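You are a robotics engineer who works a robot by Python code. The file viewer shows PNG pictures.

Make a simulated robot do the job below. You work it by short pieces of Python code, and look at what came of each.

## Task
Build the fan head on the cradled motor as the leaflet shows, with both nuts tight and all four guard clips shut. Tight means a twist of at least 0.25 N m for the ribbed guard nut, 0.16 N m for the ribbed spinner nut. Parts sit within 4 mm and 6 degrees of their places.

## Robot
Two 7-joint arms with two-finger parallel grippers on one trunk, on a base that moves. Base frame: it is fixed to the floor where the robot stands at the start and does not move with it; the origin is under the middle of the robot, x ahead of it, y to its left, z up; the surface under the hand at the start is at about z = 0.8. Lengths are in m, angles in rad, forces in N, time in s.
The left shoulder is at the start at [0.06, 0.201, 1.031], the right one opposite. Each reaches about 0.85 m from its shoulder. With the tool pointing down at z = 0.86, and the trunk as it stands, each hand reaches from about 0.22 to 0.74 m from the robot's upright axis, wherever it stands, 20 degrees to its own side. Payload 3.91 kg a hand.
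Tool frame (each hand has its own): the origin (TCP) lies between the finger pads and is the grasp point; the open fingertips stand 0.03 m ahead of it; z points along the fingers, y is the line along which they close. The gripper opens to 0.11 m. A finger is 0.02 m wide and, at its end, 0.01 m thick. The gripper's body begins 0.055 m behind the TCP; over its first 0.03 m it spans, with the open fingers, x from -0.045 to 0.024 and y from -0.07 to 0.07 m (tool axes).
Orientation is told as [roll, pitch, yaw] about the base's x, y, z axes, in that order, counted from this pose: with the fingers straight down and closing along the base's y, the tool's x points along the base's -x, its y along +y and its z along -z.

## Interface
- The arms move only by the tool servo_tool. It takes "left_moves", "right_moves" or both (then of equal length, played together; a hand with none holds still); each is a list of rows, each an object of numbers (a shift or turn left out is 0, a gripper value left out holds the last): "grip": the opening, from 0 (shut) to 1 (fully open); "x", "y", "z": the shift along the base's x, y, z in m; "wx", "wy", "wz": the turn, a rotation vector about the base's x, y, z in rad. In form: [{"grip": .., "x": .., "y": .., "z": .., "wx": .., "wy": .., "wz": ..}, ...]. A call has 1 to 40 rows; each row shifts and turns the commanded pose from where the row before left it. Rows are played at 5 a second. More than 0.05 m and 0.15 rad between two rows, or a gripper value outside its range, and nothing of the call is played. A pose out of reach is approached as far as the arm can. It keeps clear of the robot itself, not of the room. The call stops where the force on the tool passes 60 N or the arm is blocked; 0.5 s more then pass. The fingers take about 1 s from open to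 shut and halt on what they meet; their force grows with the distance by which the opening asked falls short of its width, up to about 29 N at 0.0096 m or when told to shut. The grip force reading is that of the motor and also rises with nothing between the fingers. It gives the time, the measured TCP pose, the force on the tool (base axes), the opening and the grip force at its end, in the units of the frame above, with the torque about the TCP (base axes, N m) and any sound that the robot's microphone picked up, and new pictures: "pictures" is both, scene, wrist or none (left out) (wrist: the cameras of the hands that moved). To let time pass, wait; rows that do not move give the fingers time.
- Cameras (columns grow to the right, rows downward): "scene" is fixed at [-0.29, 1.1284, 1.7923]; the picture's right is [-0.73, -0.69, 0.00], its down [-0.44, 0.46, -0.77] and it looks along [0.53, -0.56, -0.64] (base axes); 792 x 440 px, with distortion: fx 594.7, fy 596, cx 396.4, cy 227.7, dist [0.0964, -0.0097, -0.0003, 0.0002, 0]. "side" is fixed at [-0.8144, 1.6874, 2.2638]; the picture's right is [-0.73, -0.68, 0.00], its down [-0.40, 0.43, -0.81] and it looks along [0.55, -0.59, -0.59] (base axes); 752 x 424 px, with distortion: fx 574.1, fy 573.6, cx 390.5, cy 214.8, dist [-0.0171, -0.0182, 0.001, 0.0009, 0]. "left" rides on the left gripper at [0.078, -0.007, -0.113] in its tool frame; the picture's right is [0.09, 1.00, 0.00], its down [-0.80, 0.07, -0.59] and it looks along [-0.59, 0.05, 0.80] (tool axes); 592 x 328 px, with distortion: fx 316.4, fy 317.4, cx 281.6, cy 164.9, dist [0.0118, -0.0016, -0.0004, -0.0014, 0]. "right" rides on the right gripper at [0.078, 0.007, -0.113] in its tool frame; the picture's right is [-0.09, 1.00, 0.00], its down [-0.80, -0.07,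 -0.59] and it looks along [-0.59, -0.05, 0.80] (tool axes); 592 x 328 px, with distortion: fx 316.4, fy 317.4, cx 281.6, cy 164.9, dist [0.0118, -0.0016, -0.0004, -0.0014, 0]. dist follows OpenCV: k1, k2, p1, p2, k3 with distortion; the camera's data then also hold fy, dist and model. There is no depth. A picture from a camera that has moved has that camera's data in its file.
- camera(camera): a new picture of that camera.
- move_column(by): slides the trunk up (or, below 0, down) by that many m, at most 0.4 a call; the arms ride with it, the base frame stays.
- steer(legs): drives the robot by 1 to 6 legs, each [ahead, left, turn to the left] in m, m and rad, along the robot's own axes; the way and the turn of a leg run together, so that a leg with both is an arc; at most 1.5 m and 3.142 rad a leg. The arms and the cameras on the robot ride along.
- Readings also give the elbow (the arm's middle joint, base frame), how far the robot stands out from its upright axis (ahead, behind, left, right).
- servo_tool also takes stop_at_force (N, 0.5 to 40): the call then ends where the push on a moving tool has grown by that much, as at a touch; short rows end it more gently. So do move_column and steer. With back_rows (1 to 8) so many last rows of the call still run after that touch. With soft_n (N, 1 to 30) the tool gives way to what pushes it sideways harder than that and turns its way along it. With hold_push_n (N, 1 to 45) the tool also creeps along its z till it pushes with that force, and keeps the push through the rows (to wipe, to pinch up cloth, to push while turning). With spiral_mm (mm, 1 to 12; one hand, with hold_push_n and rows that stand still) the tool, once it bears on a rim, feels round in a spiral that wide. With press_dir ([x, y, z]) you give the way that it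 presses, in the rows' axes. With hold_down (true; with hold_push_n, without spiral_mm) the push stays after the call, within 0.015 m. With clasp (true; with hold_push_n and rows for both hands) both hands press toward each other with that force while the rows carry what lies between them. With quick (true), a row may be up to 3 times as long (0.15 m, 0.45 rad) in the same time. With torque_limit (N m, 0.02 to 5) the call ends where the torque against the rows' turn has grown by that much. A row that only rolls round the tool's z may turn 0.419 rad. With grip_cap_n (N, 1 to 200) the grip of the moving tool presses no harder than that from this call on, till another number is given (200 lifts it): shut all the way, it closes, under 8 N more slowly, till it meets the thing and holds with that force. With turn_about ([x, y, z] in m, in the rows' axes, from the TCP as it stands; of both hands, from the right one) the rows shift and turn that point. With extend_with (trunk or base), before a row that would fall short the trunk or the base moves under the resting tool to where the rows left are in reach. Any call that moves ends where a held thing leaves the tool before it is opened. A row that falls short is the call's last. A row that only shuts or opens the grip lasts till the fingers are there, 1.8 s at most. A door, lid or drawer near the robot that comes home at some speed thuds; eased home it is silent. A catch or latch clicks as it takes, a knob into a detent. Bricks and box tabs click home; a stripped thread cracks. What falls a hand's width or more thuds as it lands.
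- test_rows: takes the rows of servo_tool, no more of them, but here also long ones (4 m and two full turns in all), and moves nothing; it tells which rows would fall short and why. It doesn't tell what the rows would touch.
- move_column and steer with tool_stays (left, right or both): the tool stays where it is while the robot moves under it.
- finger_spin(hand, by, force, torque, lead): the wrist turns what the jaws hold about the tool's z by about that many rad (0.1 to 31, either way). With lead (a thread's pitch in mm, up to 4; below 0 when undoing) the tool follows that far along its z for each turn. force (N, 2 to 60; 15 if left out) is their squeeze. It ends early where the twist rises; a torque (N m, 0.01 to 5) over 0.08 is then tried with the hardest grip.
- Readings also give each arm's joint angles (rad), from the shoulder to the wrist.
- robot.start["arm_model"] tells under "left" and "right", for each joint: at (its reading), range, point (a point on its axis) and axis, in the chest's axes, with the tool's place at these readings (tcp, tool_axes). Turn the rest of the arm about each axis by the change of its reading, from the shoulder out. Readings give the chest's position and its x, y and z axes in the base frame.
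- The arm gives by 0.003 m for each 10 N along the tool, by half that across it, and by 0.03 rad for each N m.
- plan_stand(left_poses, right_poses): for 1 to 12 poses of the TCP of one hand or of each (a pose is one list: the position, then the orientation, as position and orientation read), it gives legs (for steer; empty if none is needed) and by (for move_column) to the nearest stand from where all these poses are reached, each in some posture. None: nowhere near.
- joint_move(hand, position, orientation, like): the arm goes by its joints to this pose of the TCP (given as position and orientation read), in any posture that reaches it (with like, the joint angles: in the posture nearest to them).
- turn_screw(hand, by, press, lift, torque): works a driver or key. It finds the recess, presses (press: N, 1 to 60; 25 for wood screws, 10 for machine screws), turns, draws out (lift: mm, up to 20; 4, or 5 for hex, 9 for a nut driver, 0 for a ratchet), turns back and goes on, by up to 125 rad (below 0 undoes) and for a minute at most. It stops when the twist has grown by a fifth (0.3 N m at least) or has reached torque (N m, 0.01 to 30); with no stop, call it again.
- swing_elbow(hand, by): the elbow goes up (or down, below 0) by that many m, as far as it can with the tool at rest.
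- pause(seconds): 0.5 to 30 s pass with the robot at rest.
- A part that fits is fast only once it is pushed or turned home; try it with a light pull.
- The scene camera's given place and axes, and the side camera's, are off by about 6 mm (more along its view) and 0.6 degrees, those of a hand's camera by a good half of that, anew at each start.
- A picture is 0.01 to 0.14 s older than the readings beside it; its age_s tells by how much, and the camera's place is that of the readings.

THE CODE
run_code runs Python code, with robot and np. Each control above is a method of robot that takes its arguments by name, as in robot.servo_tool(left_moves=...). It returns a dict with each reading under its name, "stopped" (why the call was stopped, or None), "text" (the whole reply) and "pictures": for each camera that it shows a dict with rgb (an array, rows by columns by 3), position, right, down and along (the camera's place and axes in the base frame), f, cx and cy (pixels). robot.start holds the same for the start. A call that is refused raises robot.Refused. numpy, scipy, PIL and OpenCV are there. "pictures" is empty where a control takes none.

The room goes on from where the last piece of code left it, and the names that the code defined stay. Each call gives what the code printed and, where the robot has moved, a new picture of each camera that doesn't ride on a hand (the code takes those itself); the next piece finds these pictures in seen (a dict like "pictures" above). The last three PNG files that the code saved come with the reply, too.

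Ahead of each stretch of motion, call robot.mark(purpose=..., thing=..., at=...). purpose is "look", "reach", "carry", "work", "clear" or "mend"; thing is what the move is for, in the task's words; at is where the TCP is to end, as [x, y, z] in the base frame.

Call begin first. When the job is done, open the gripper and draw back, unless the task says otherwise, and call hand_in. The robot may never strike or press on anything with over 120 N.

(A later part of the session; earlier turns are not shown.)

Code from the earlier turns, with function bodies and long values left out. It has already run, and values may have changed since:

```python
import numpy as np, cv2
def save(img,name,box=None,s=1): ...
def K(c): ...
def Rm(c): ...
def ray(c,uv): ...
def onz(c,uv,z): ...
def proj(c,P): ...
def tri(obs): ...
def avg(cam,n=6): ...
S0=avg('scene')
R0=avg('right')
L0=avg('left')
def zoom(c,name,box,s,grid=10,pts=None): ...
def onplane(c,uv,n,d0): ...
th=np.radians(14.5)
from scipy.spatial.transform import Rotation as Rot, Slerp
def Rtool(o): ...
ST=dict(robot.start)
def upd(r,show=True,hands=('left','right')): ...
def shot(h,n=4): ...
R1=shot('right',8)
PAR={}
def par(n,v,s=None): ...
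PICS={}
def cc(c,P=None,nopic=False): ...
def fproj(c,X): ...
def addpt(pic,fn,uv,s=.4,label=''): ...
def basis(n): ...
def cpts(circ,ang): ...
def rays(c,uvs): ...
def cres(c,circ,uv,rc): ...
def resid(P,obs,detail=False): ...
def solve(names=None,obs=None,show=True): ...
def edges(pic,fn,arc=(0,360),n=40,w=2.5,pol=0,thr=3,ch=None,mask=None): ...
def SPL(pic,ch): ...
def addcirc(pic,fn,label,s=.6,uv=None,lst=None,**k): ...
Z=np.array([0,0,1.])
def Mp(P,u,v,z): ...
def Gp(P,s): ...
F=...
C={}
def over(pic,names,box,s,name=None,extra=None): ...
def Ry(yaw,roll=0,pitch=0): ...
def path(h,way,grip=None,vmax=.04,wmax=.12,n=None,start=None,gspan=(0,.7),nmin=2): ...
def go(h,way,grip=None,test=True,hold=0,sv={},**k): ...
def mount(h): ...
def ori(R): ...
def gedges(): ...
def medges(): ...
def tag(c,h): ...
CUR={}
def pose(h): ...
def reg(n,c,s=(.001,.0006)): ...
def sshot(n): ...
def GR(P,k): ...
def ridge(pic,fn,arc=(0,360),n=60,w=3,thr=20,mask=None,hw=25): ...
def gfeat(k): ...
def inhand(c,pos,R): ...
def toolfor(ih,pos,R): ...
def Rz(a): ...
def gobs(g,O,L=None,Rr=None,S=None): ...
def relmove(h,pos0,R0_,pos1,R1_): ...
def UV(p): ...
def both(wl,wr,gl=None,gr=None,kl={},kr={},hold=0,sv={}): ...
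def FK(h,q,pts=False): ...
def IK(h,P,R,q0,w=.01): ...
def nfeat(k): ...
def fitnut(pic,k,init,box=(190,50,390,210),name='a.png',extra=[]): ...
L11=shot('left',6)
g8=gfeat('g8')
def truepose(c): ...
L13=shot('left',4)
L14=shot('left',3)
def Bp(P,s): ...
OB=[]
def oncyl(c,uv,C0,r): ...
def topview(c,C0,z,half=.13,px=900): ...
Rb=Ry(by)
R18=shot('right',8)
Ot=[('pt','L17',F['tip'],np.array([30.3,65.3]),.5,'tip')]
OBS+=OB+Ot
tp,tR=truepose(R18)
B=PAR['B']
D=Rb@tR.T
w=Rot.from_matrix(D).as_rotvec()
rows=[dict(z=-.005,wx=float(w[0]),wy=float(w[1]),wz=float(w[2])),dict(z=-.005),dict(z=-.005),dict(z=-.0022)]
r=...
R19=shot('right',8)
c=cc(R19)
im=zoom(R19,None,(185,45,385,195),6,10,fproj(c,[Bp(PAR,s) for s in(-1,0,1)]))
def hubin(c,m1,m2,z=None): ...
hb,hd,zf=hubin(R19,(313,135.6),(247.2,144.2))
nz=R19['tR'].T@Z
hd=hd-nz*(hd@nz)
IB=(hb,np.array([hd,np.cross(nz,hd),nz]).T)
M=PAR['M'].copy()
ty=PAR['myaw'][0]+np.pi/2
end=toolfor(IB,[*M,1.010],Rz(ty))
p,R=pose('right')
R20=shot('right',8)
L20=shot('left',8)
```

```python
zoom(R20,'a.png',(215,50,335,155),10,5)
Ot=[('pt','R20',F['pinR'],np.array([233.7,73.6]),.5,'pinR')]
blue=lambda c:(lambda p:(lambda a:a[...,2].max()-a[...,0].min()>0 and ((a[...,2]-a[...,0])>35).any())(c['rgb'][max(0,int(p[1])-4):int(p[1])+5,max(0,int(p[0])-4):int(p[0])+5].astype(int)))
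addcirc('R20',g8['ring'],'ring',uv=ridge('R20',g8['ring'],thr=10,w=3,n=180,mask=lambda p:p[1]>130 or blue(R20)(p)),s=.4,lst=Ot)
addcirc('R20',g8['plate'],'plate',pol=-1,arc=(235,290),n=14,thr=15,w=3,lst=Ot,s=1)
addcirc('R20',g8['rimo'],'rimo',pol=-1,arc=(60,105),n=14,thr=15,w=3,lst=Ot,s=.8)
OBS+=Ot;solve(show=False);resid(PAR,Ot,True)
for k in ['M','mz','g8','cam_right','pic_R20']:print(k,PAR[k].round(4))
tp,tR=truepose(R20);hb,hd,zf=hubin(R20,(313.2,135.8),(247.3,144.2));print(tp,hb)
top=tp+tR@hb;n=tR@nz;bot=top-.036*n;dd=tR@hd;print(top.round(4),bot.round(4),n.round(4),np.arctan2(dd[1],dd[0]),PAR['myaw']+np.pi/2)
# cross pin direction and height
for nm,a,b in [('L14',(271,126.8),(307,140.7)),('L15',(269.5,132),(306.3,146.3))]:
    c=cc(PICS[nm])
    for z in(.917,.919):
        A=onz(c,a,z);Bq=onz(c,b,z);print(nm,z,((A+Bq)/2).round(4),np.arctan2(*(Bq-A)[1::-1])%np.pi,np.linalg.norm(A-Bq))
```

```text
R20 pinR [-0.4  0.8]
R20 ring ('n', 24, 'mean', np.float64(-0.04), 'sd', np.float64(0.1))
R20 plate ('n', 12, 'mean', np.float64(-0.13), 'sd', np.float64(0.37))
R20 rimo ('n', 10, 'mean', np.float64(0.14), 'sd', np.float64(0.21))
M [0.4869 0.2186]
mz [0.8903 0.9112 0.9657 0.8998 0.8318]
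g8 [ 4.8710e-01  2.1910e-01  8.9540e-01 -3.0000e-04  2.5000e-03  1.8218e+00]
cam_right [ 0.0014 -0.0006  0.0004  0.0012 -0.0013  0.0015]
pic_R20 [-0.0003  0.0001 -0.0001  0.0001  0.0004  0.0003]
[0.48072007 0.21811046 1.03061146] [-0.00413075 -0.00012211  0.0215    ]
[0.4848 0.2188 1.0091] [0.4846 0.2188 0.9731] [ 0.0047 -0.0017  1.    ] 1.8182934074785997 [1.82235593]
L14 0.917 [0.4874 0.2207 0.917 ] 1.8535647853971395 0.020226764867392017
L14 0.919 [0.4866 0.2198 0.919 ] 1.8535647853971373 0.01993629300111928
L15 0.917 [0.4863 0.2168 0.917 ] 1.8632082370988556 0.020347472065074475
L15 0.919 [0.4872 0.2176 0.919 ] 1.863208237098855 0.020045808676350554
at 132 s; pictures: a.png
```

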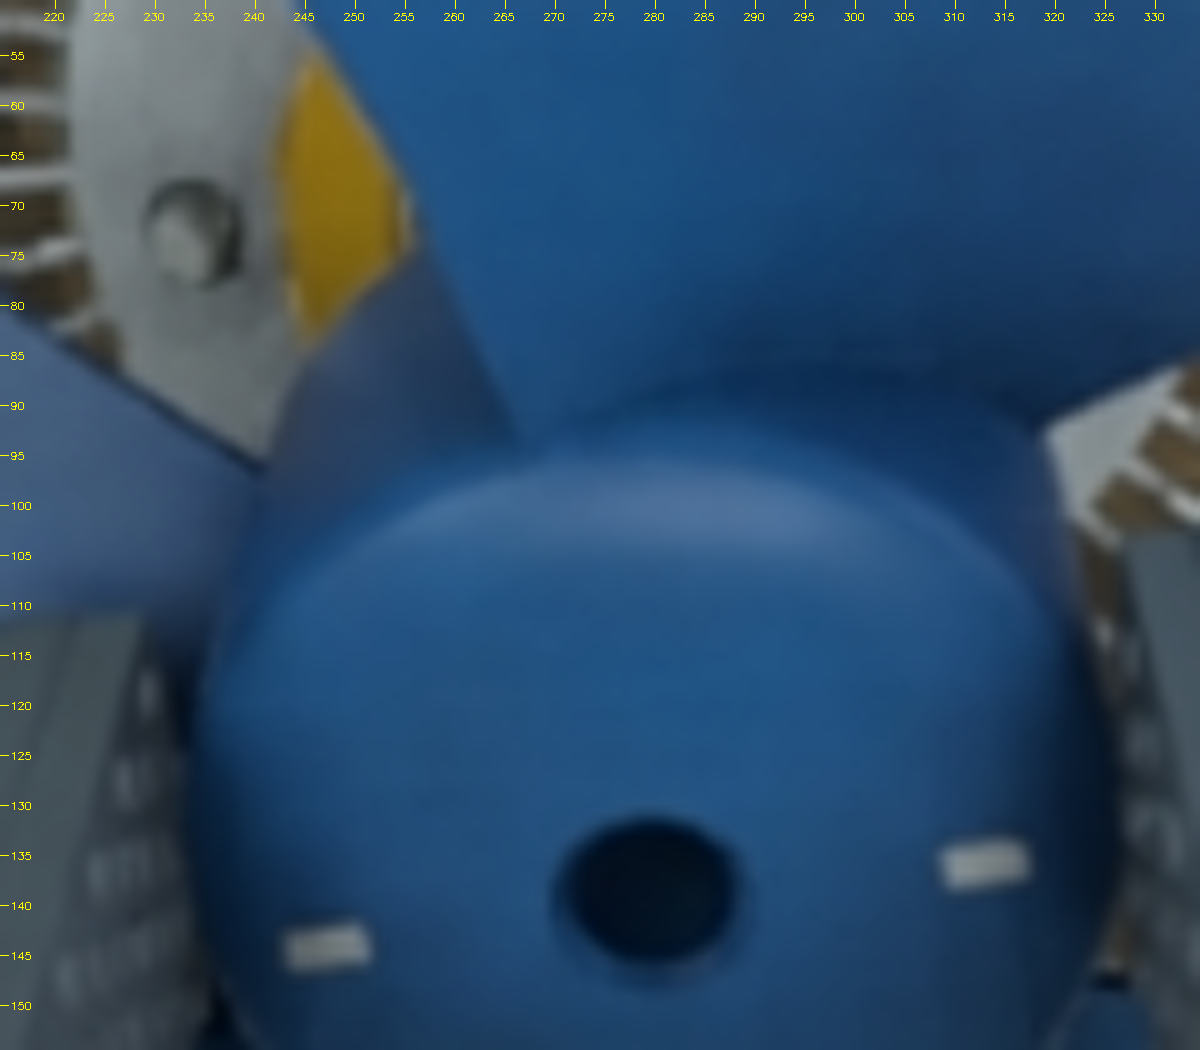

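```python
d=PAR['M']-bot[:2];w=np.cross(n,Z)*.7;print(d,w)
d=d-np.cross(w,bot-tp)[:2]
rows=[dict(x=float(d[0]),y=float(d[1]),z=-.002,wx=float(w[0]),wy=float(w[1]),wz=.01),dict(z=-.002),dict(z=-.003),dict(z=-.003),dict(z=-.004)]+[dict(z=-.005)]*10
r=upd(robot.servo_tool(right_moves=rows,stop_at_force=4),hands=('right',))
R21=shot('right',6);reg('R21',R21);L21=shot('left',6);reg('L21',L21);print(R21['tp'])
im=zoom(R21,None,(185,45,385,195),6,10);save(np.clip((im.astype(float)-10)*1.6,0,255).astype(np.uint8),'a.png');zoom(L21,'b.png',(0,0,220,200),5);
```

```text
[ 0.00233255 -0.00019134] [-0.00121729 -0.00331401  0.        ]
t 134.5 stopped: stopped in row 10 (right hand): the force on the tool changed by as much as was asked; the commanded pose now lies on the row's line, as far along as the tool got
  right [0.4832, 0.2178, 0.9987] [-0.004, -0.001, 0.199] F [-2.5, -0.2, -1.4] T [-0.02, 0.1, 0.02] w 0.0463 gf 29.2 q [-0.853, 0.696, -0.04, 1.56, -0.234, 1.159, 0.99]
  > right joints allow a turn about the tool's z of: [2.967, -4.538]
  > stopped in row 10 (right hand): the force on the tool changed by as much as was asked; the commanded pose now lies on the row's line, as far along as the tool got
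[0.48367018 0.21731961 0.99829799]
at 134 s; pictures: scene, side, a.png, b.png
```

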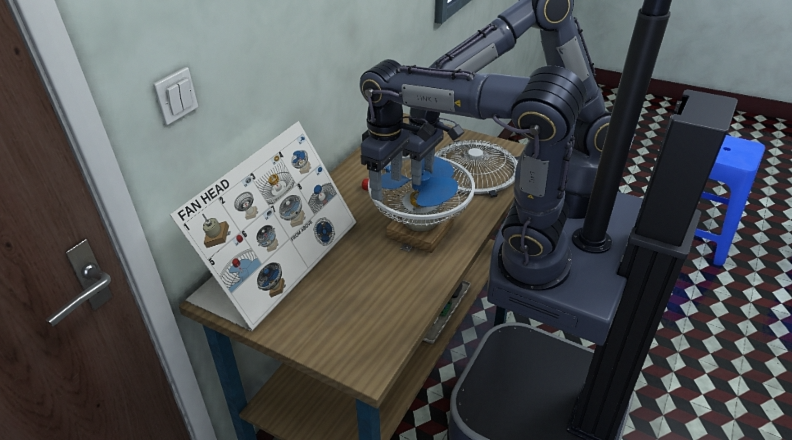

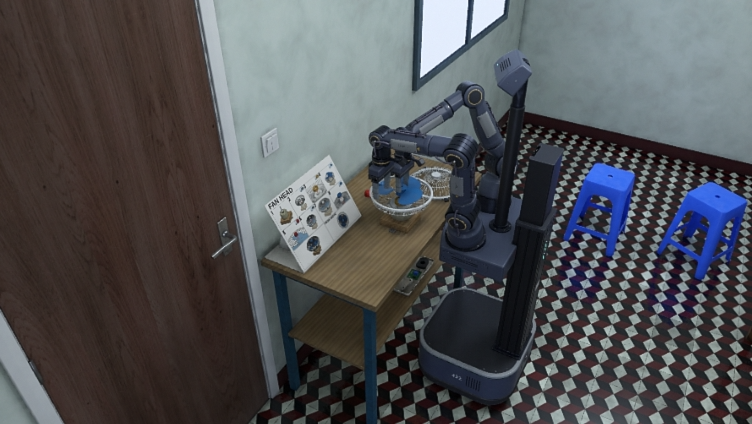

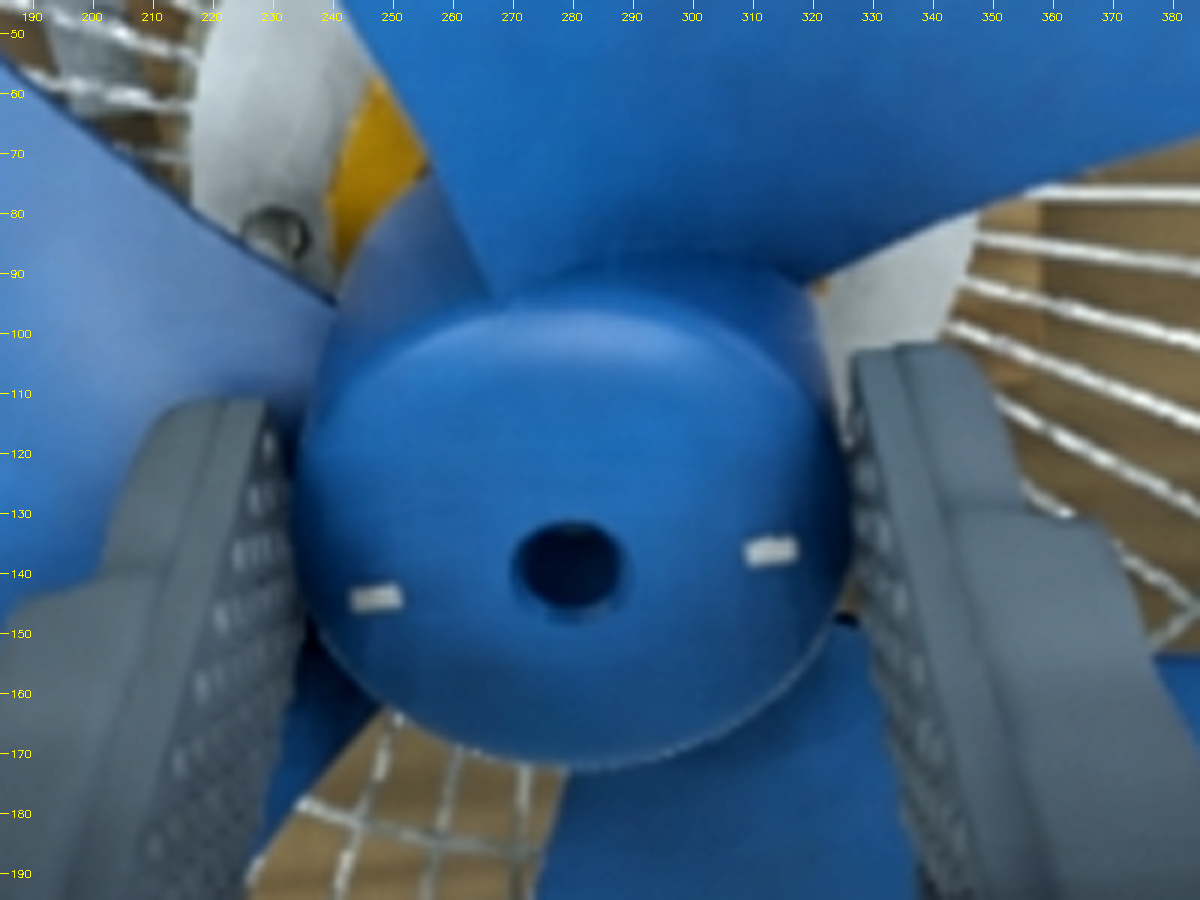

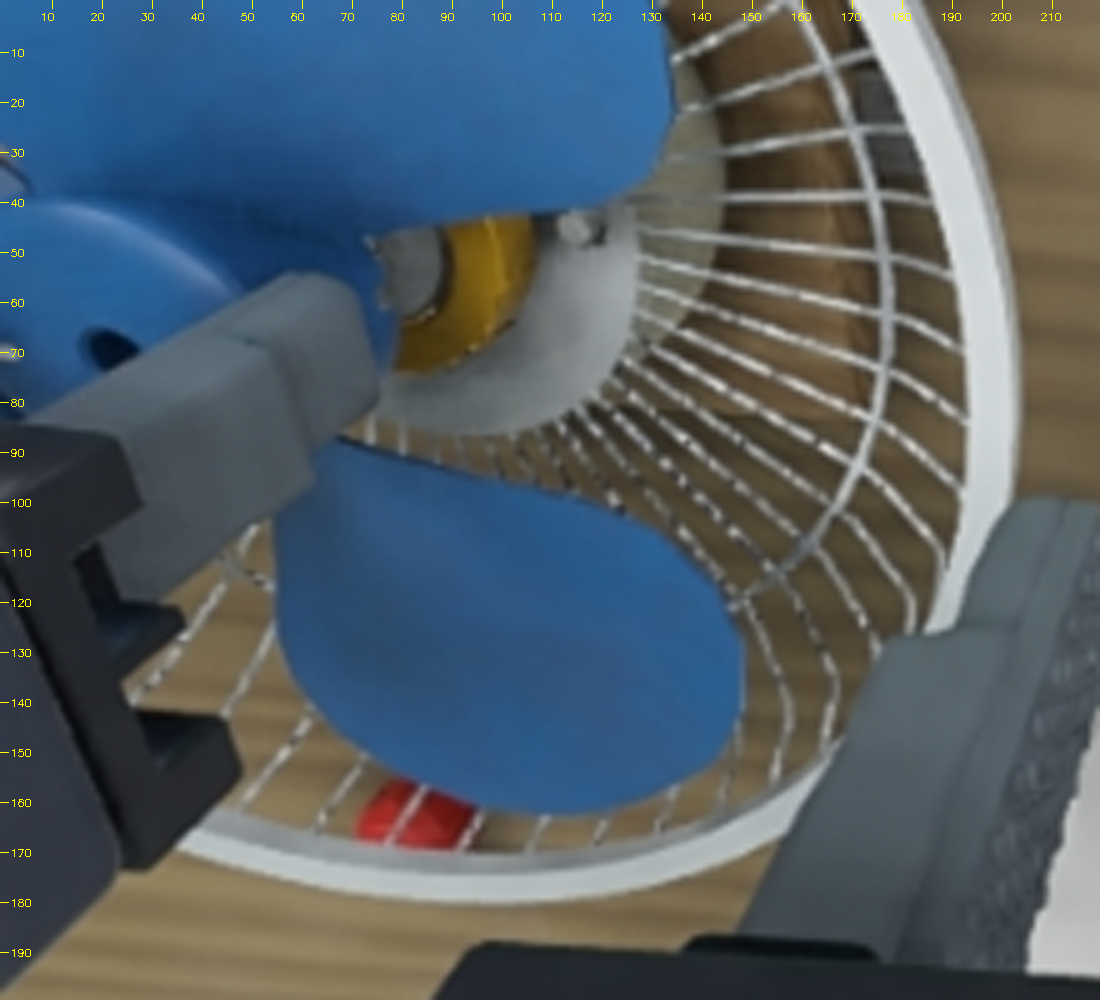

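```python
rows=[dict(x=-.0006,z=-.002),dict(z=-.004)]+[dict(z=-.005)]*3+[dict(z=-.003)]*3
r=upd(robot.servo_tool(right_moves=rows,stop_at_force=6),hands=('right',))
R22=shot('right',6);reg('R22',R22);L22=shot('left',6);reg('L22',L22);print(R22['tp'])
im=zoom(R22,None,(185,45,385,195),6,10);save(np.clip((im.astype(float)-10)*1.6,0,255).astype(np.uint8),'a.png');zoom(L22,'b.png',(0,0,220,200),5);
```

```text
t 136.9 stopped: stopped in row 8 (right hand): the force on the tool changed by as much as was asked; the commanded pose now lies on the row's line, as far along as the tool got
  right [0.4825, 0.2184, 0.9727] [-0.004, -0.006, 0.197] F [-2.7, -0.3, 0.8] T [-0.04, 0.05, 0.01] w 0.0463 gf 29.0 q [-0.848, 0.728, -0.047, 1.604, -0.244, 1.079, 1.0]
  > right joints allow a turn about the tool's z of: [2.967, -4.538]
  > stopped in row 8 (right hand): the force on the tool changed by as much as was asked; the commanded pose now lies on the row's line, as far along as the tool got
[0.48256743 0.21778553 0.97333132]
at 137 s; pictures: scene, side, a.png, b.png
```

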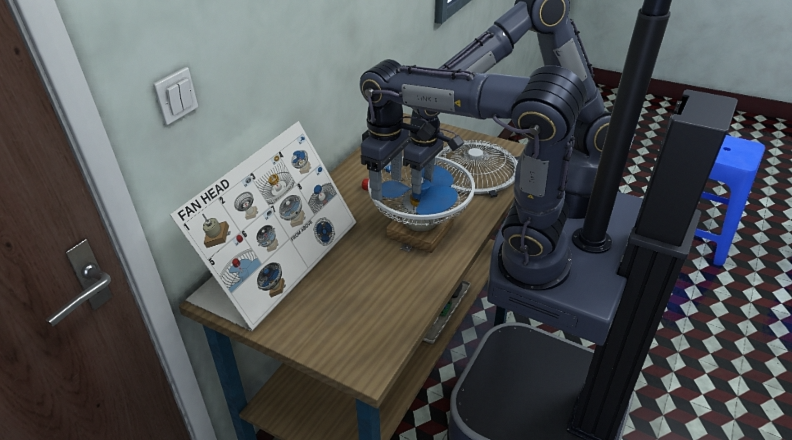

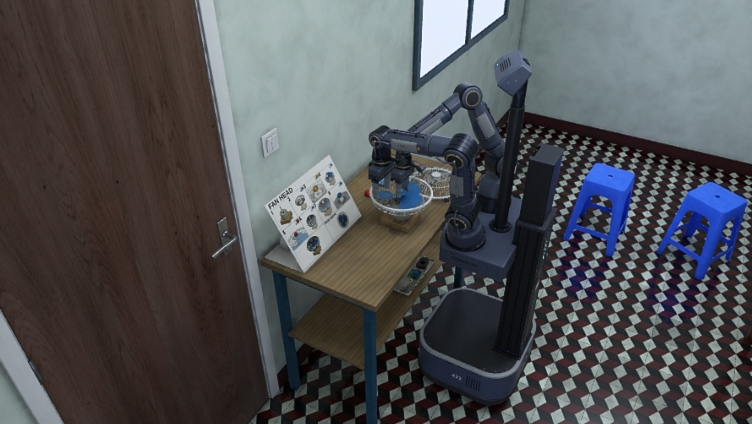

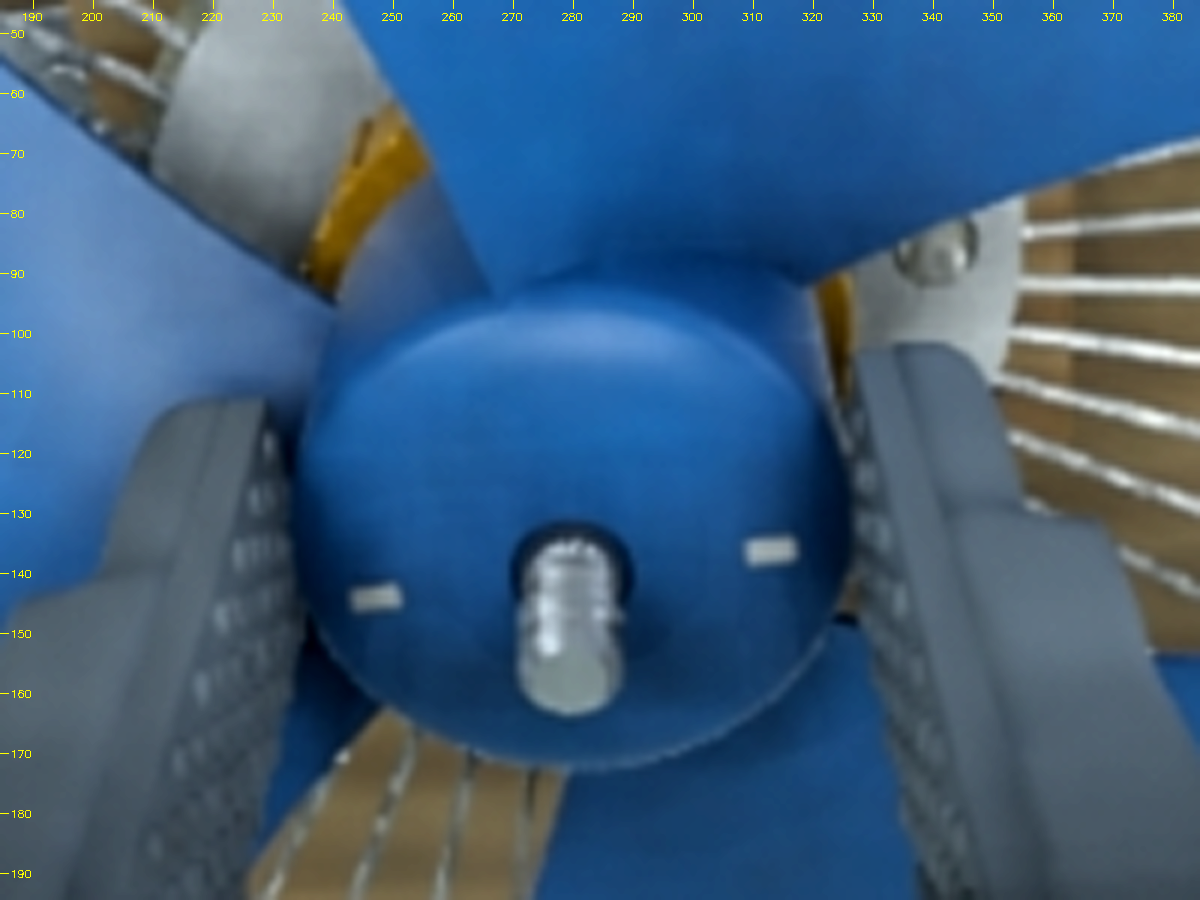

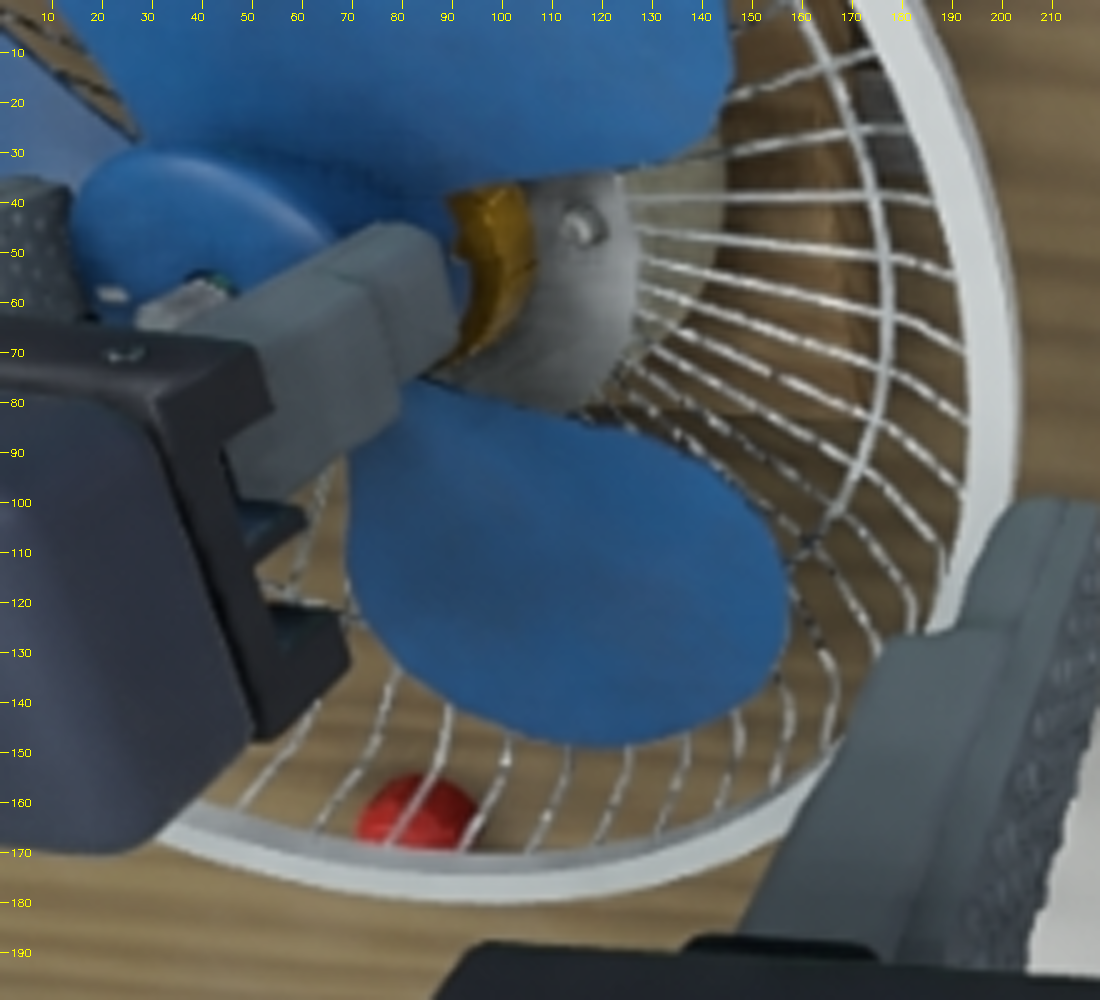

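```python
ims=[zoom(L11,None,(272,143,302,183),12,0),zoom(L14,None,(276,160,306,200),12,0),zoom(L13,None,(274,160,304,200),12,0),zoom(R22,None,(265,127,295,167),12,0)]
save(np.hstack(ims),'a.png')
print(tri([(cc(R1),(289.8,141.5)),(cc(S0),(367.2,180.7)),(cc(R0),(385,188.5))]))
print('fhub',PAR['p_fhub'],UV(PAR['p_fhub']))
for uv in [(265,41),(143.5,88),(204,184),(307.5,154.5)]:
    X=onz(cc(R0),uv,.812);d=X-PAR['p_fhub'];print(X.round(4),np.degrees(np.arctan2(d[1],d[0])).round(1),np.linalg.norm(d[:2]).round(4))
a=zoom(R1,None,(180,55,220,95),14,5);b=zoom(R1,None,(62,68,102,108),14,5);c_=zoom(L0,None,(38,60,78,100),14,5);d=zoom(R0,None,(245,33,285,73),14,5)
save(np.clip(np.vstack([np.hstack([a,b]),np.hstack([c_,d])]).astype(float)*1.4,0,255).astype(np.uint8),'b.png')
```

```text
(array([0.72478729, 0.17576772, 0.81997992]), [array([-0.6, -0.5]), array([0. , 0.3]), array([0.6, 0.7])])
fhub [ 0.55852089 -0.10192881  0.85699345] [ 0.5152 -0.2385  0.857 ]
[ 0.4273 -0.0272  0.812 ] 150.4 0.151
[ 0.482  -0.2289  0.812 ] -121.1 0.1482
[ 0.6861 -0.18    0.812 ] -31.5 0.1496
[0.6338 0.0264 0.812 ] 59.6 0.1488
at 137 s; pictures: a.png, b.png
```

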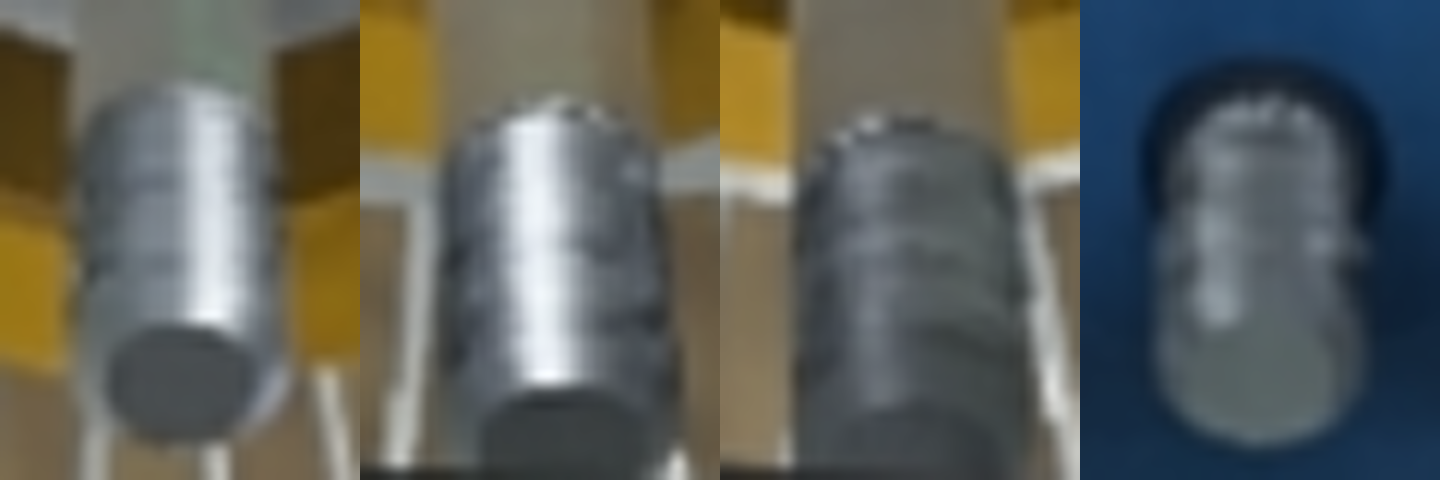

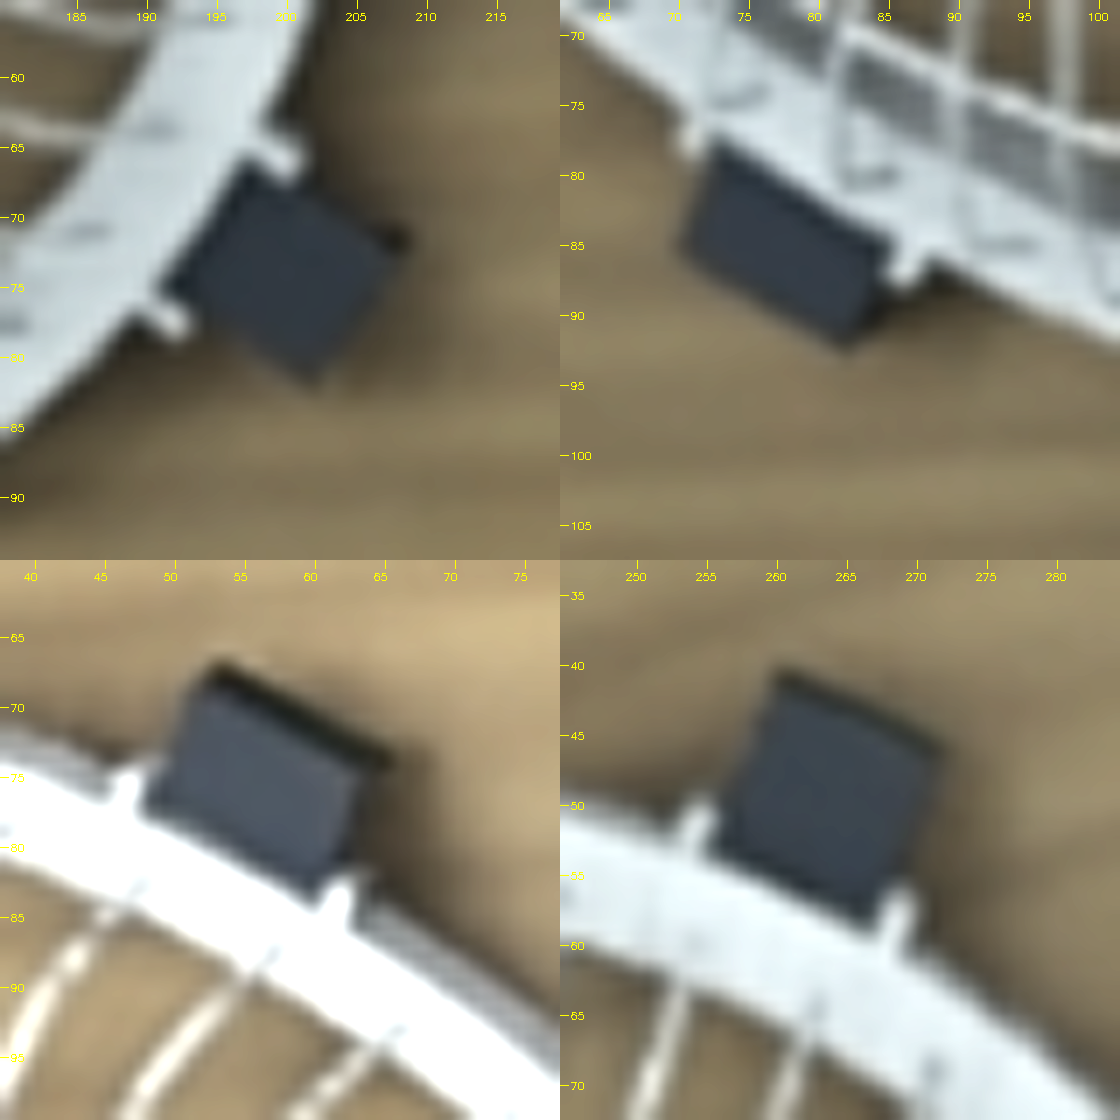

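```python
p,R=pose('right')
robot.mark(purpose='clear',thing='blade',at=[float(p[0]),float(p[1]),1.02])
upd(robot.servo_tool(right_moves=[dict(grip=.53),dict(z=.008),dict(z=.018),dict(z=.02)]),hands=('right',))
R23=shot('right',6);reg('R23',R23);L23=shot('left',6);reg('L23',L23)
RN=np.array([.7248,.1758,.824]);ry=th+np.radians(35);FH=PAR['p_fhub'].copy()
robot.mark(purpose='reach',thing='spinner nut',at=[float(RN[0]),float(RN[1]),.836])
both([([.60,.27,1.07],Ry(.6)),([RN[0]-.006,RN[1]+.004,.98],Ry(ry)),([RN[0],RN[1],.88],Ry(ry))],[([.515,.06,1.03],Ry(th)),([FH[0]-.012,FH[1]+.002,1.0],Ry(th)),([FH[0]-.01,FH[1],.95],Ry(th))],gl=.42,gr=.55,kl=dict(vmax=.035),hold=1)
L24=shot('left',8);reg('L24',L24);R24=shot('right',8);reg('R24',R24)
zoom(L24,'a.png',(220,30,360,150),8);zoom(R24,'b.png',(0,0,592,230),2.5,20);zoom(L23,'c.png',(0,0,220,200),5);
```

```text
t 138.5 stopped: None
  right [0.4845, 0.22, 1.019] [-0.005, -0.004, 0.199] F [0.7, -0.6, -0.7] T [-0.02, -0.02, -0.02] w 0.0587 gf 0.0 q [-0.864, 0.679, -0.038, 1.518, -0.23, 1.215, 0.988]
  > right joints allow a turn about the tool's z of: [2.967, -4.538]
t 143.0 stopped: None
  left [0.7244, 0.1745, 0.881] [0.004, 0.003, 0.868] F [0.4, -0.9, 0.5] T [0.05, -0.02, 0.02] w 0.0467 gf 0.0 q [-0.344, 1.14, 0.087, 0.97, -0.433, 1.206, 1.201]
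  right [0.5478, -0.1032, 0.9495] [0.005, -0.006, 0.251] F [-0.4, -0.4, 0.1] T [-0.01, 0.02, -0.02] w 0.0594 gf 0.1 q [-0.323, 0.183, -0.311, 2.114, -0.377, 0.888, 0.253]
  > left joints allow a turn about the tool's z of: [4.363, -2.269]
  > right joints allow a turn about the tool's z of: [4.189, -3.316]
at 143 s; pictures: scene, side, a.png, b.png, c.png
```

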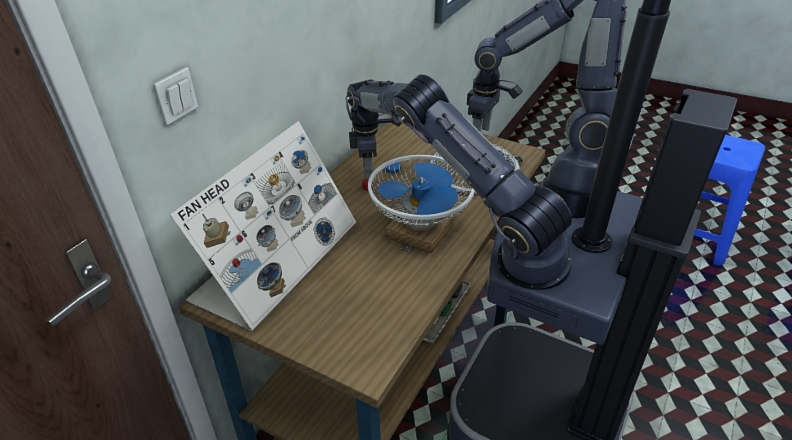

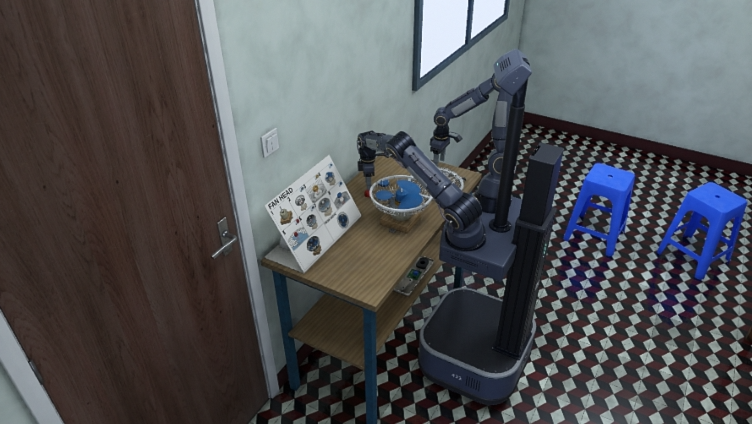

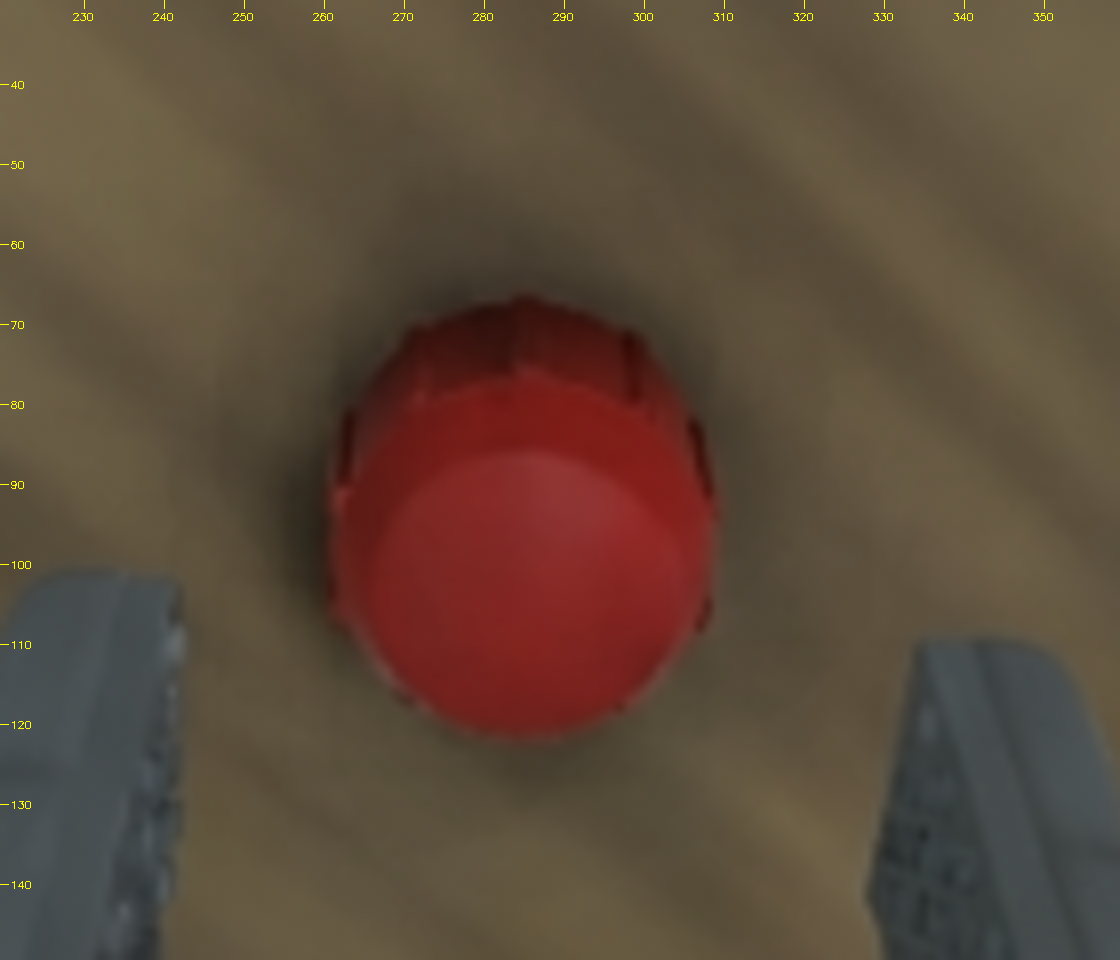

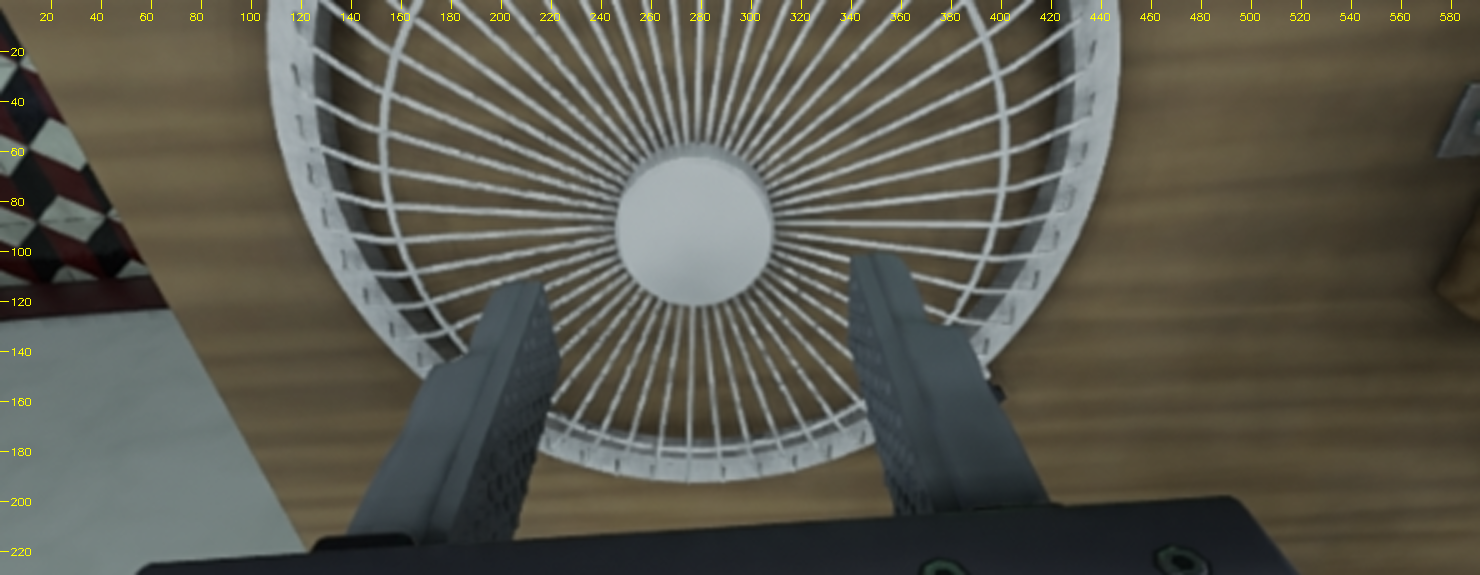

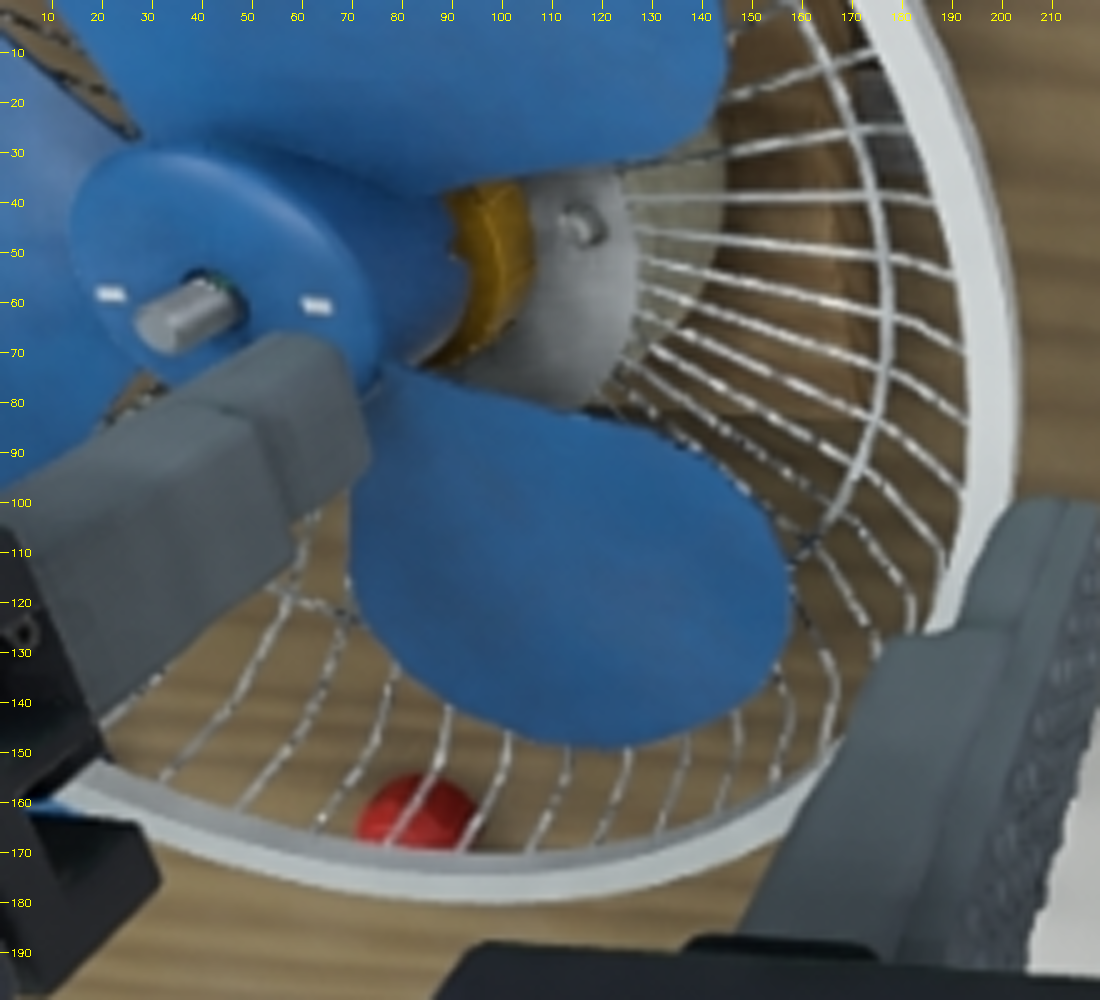

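```python
par('RN',[.7248,.1758,.824]);par('rn',[.0112,.0137,.008]);par('tz',[.7987],[.0005])
C['rt']=lambda P:(P['RN'],P['rn'][0],Z);C['rs']=lambda P:(P['RN']-Z*P['rn'][2],P['rn'][1],Z);C['rb']=lambda P:(np.r_[P['RN'][:2],P['tz']],P['rn'][1],Z)
OR=[]
addcirc('L24',C['rt'],'rt',uv=[(285,85.8),(275,88.5),(295,88),(266.2,102),(304.8,102),(285,122),(276,119.7),(294,119.8)],lst=OR)
addcirc('L24',C['rs'],'rs',uv=[(278,77.2),(292,77.3),(262.3,97),(308.3,99),(267,84),(303,84)],lst=OR)
addcirc('L24',C['rb'],'rb',uv=[(278,68.5),(292,68.5),(266.5,76.3),(302,75.5)],lst=OR)
addcirc('R1',C['rb'],'rb',uv=[(289.7,128.6),(284,131),(295.5,131)],lst=OR);addcirc('R1',C['rt'],'rt',uv=[(289.7,148.2),(285,146.5),(294.5,146.3)],lst=OR);addcirc('R1',C['rs'],'rs',uv=[(281.3,139),(298.2,139)],lst=OR)
addcirc('S0',C['rt'],'rt',uv=[(367.2,177.7)],lst=OR);addcirc('S0',C['rb'],'rb',uv=[(367,190),(363,188.7),(371,188.5)],lst=OR)
solve(['RN','rn','tz','pic_L24'],OR);resid(PAR,OR,True)
tp,tR=truepose(L24);print(tp,tR.T@(PAR['RN']-tp))
over('L24',['rt','rs','rb'],(240,50,330,135),10,'a.png');
```

```text
RN [0.7265 0.1772 0.8224] +- [0.6 0.5 1. ]
rn [0.0119 0.0146 0.0083] +- [0.2 0.3 0.9]
tz [0.7988] +- [0.5]
L24 rt ('n', 8, 'mean', np.float64(-0.03), 'sd', np.float64(0.12))
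L24 rs ('n', 6, 'mean', np.float64(-0.01), 'sd', np.float64(0.2))
L24 rb ('n', 4, 'mean', np.float64(-0.05), 'sd', np.float64(0.17))
R1 rb ('n', 3, 'mean', np.float64(0.12), 'sd', np.float64(0.12))
R1 rt ('n', 3, 'mean', np.float64(0.23), 'sd', np.float64(0.08))
S0 rb ('n', 3, 'mean', np.float64(0.19), 'sd', np.float64(0.16))
[0.72454973 0.17463994 0.88142377] [-3.32655965e-03 -2.63150958e-05  5.90073470e-02]
at 143 s; pictures: a.png
```

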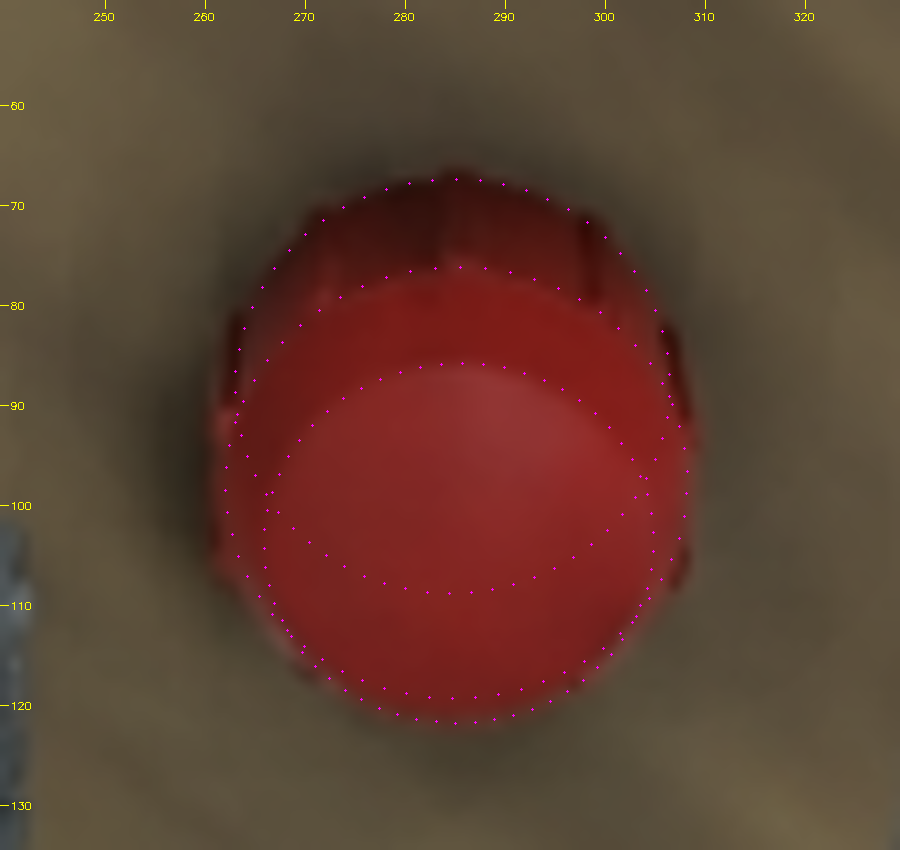

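```python
CUR['left']=(tp,tR,ST['t']);RN=PAR['RN'].copy()
rows=path('left',[([RN[0],RN[1],.8325],Ry(ry))],.37,vmax=.02)+[{'grip':0.1}]
upd(robot.servo_tool(left_moves=rows),hands=('left',))
L25=shot('left',8);reg('L25',L25);print(L25['tp'])
over('L25',['rt','rs','rb'],(230,70,345,175),10,'a.png');
```

```text
t 144.9 stopped: None
  left [0.7259, 0.1784, 0.8328] [0.0, -0.006, 0.857] F [0.1, 0.3, 0.0] T [0.01, 0.0, 0.01] w 0.0287 gf 29.0 q [-0.319, 1.213, 0.068, 0.983, -0.445, 1.11, 1.194]
  > left joints allow a turn about the tool's z of: [4.363, -2.269]
[0.72704918 0.17804772 0.83295458]
at 145 s; pictures: scene, side, a.png
```

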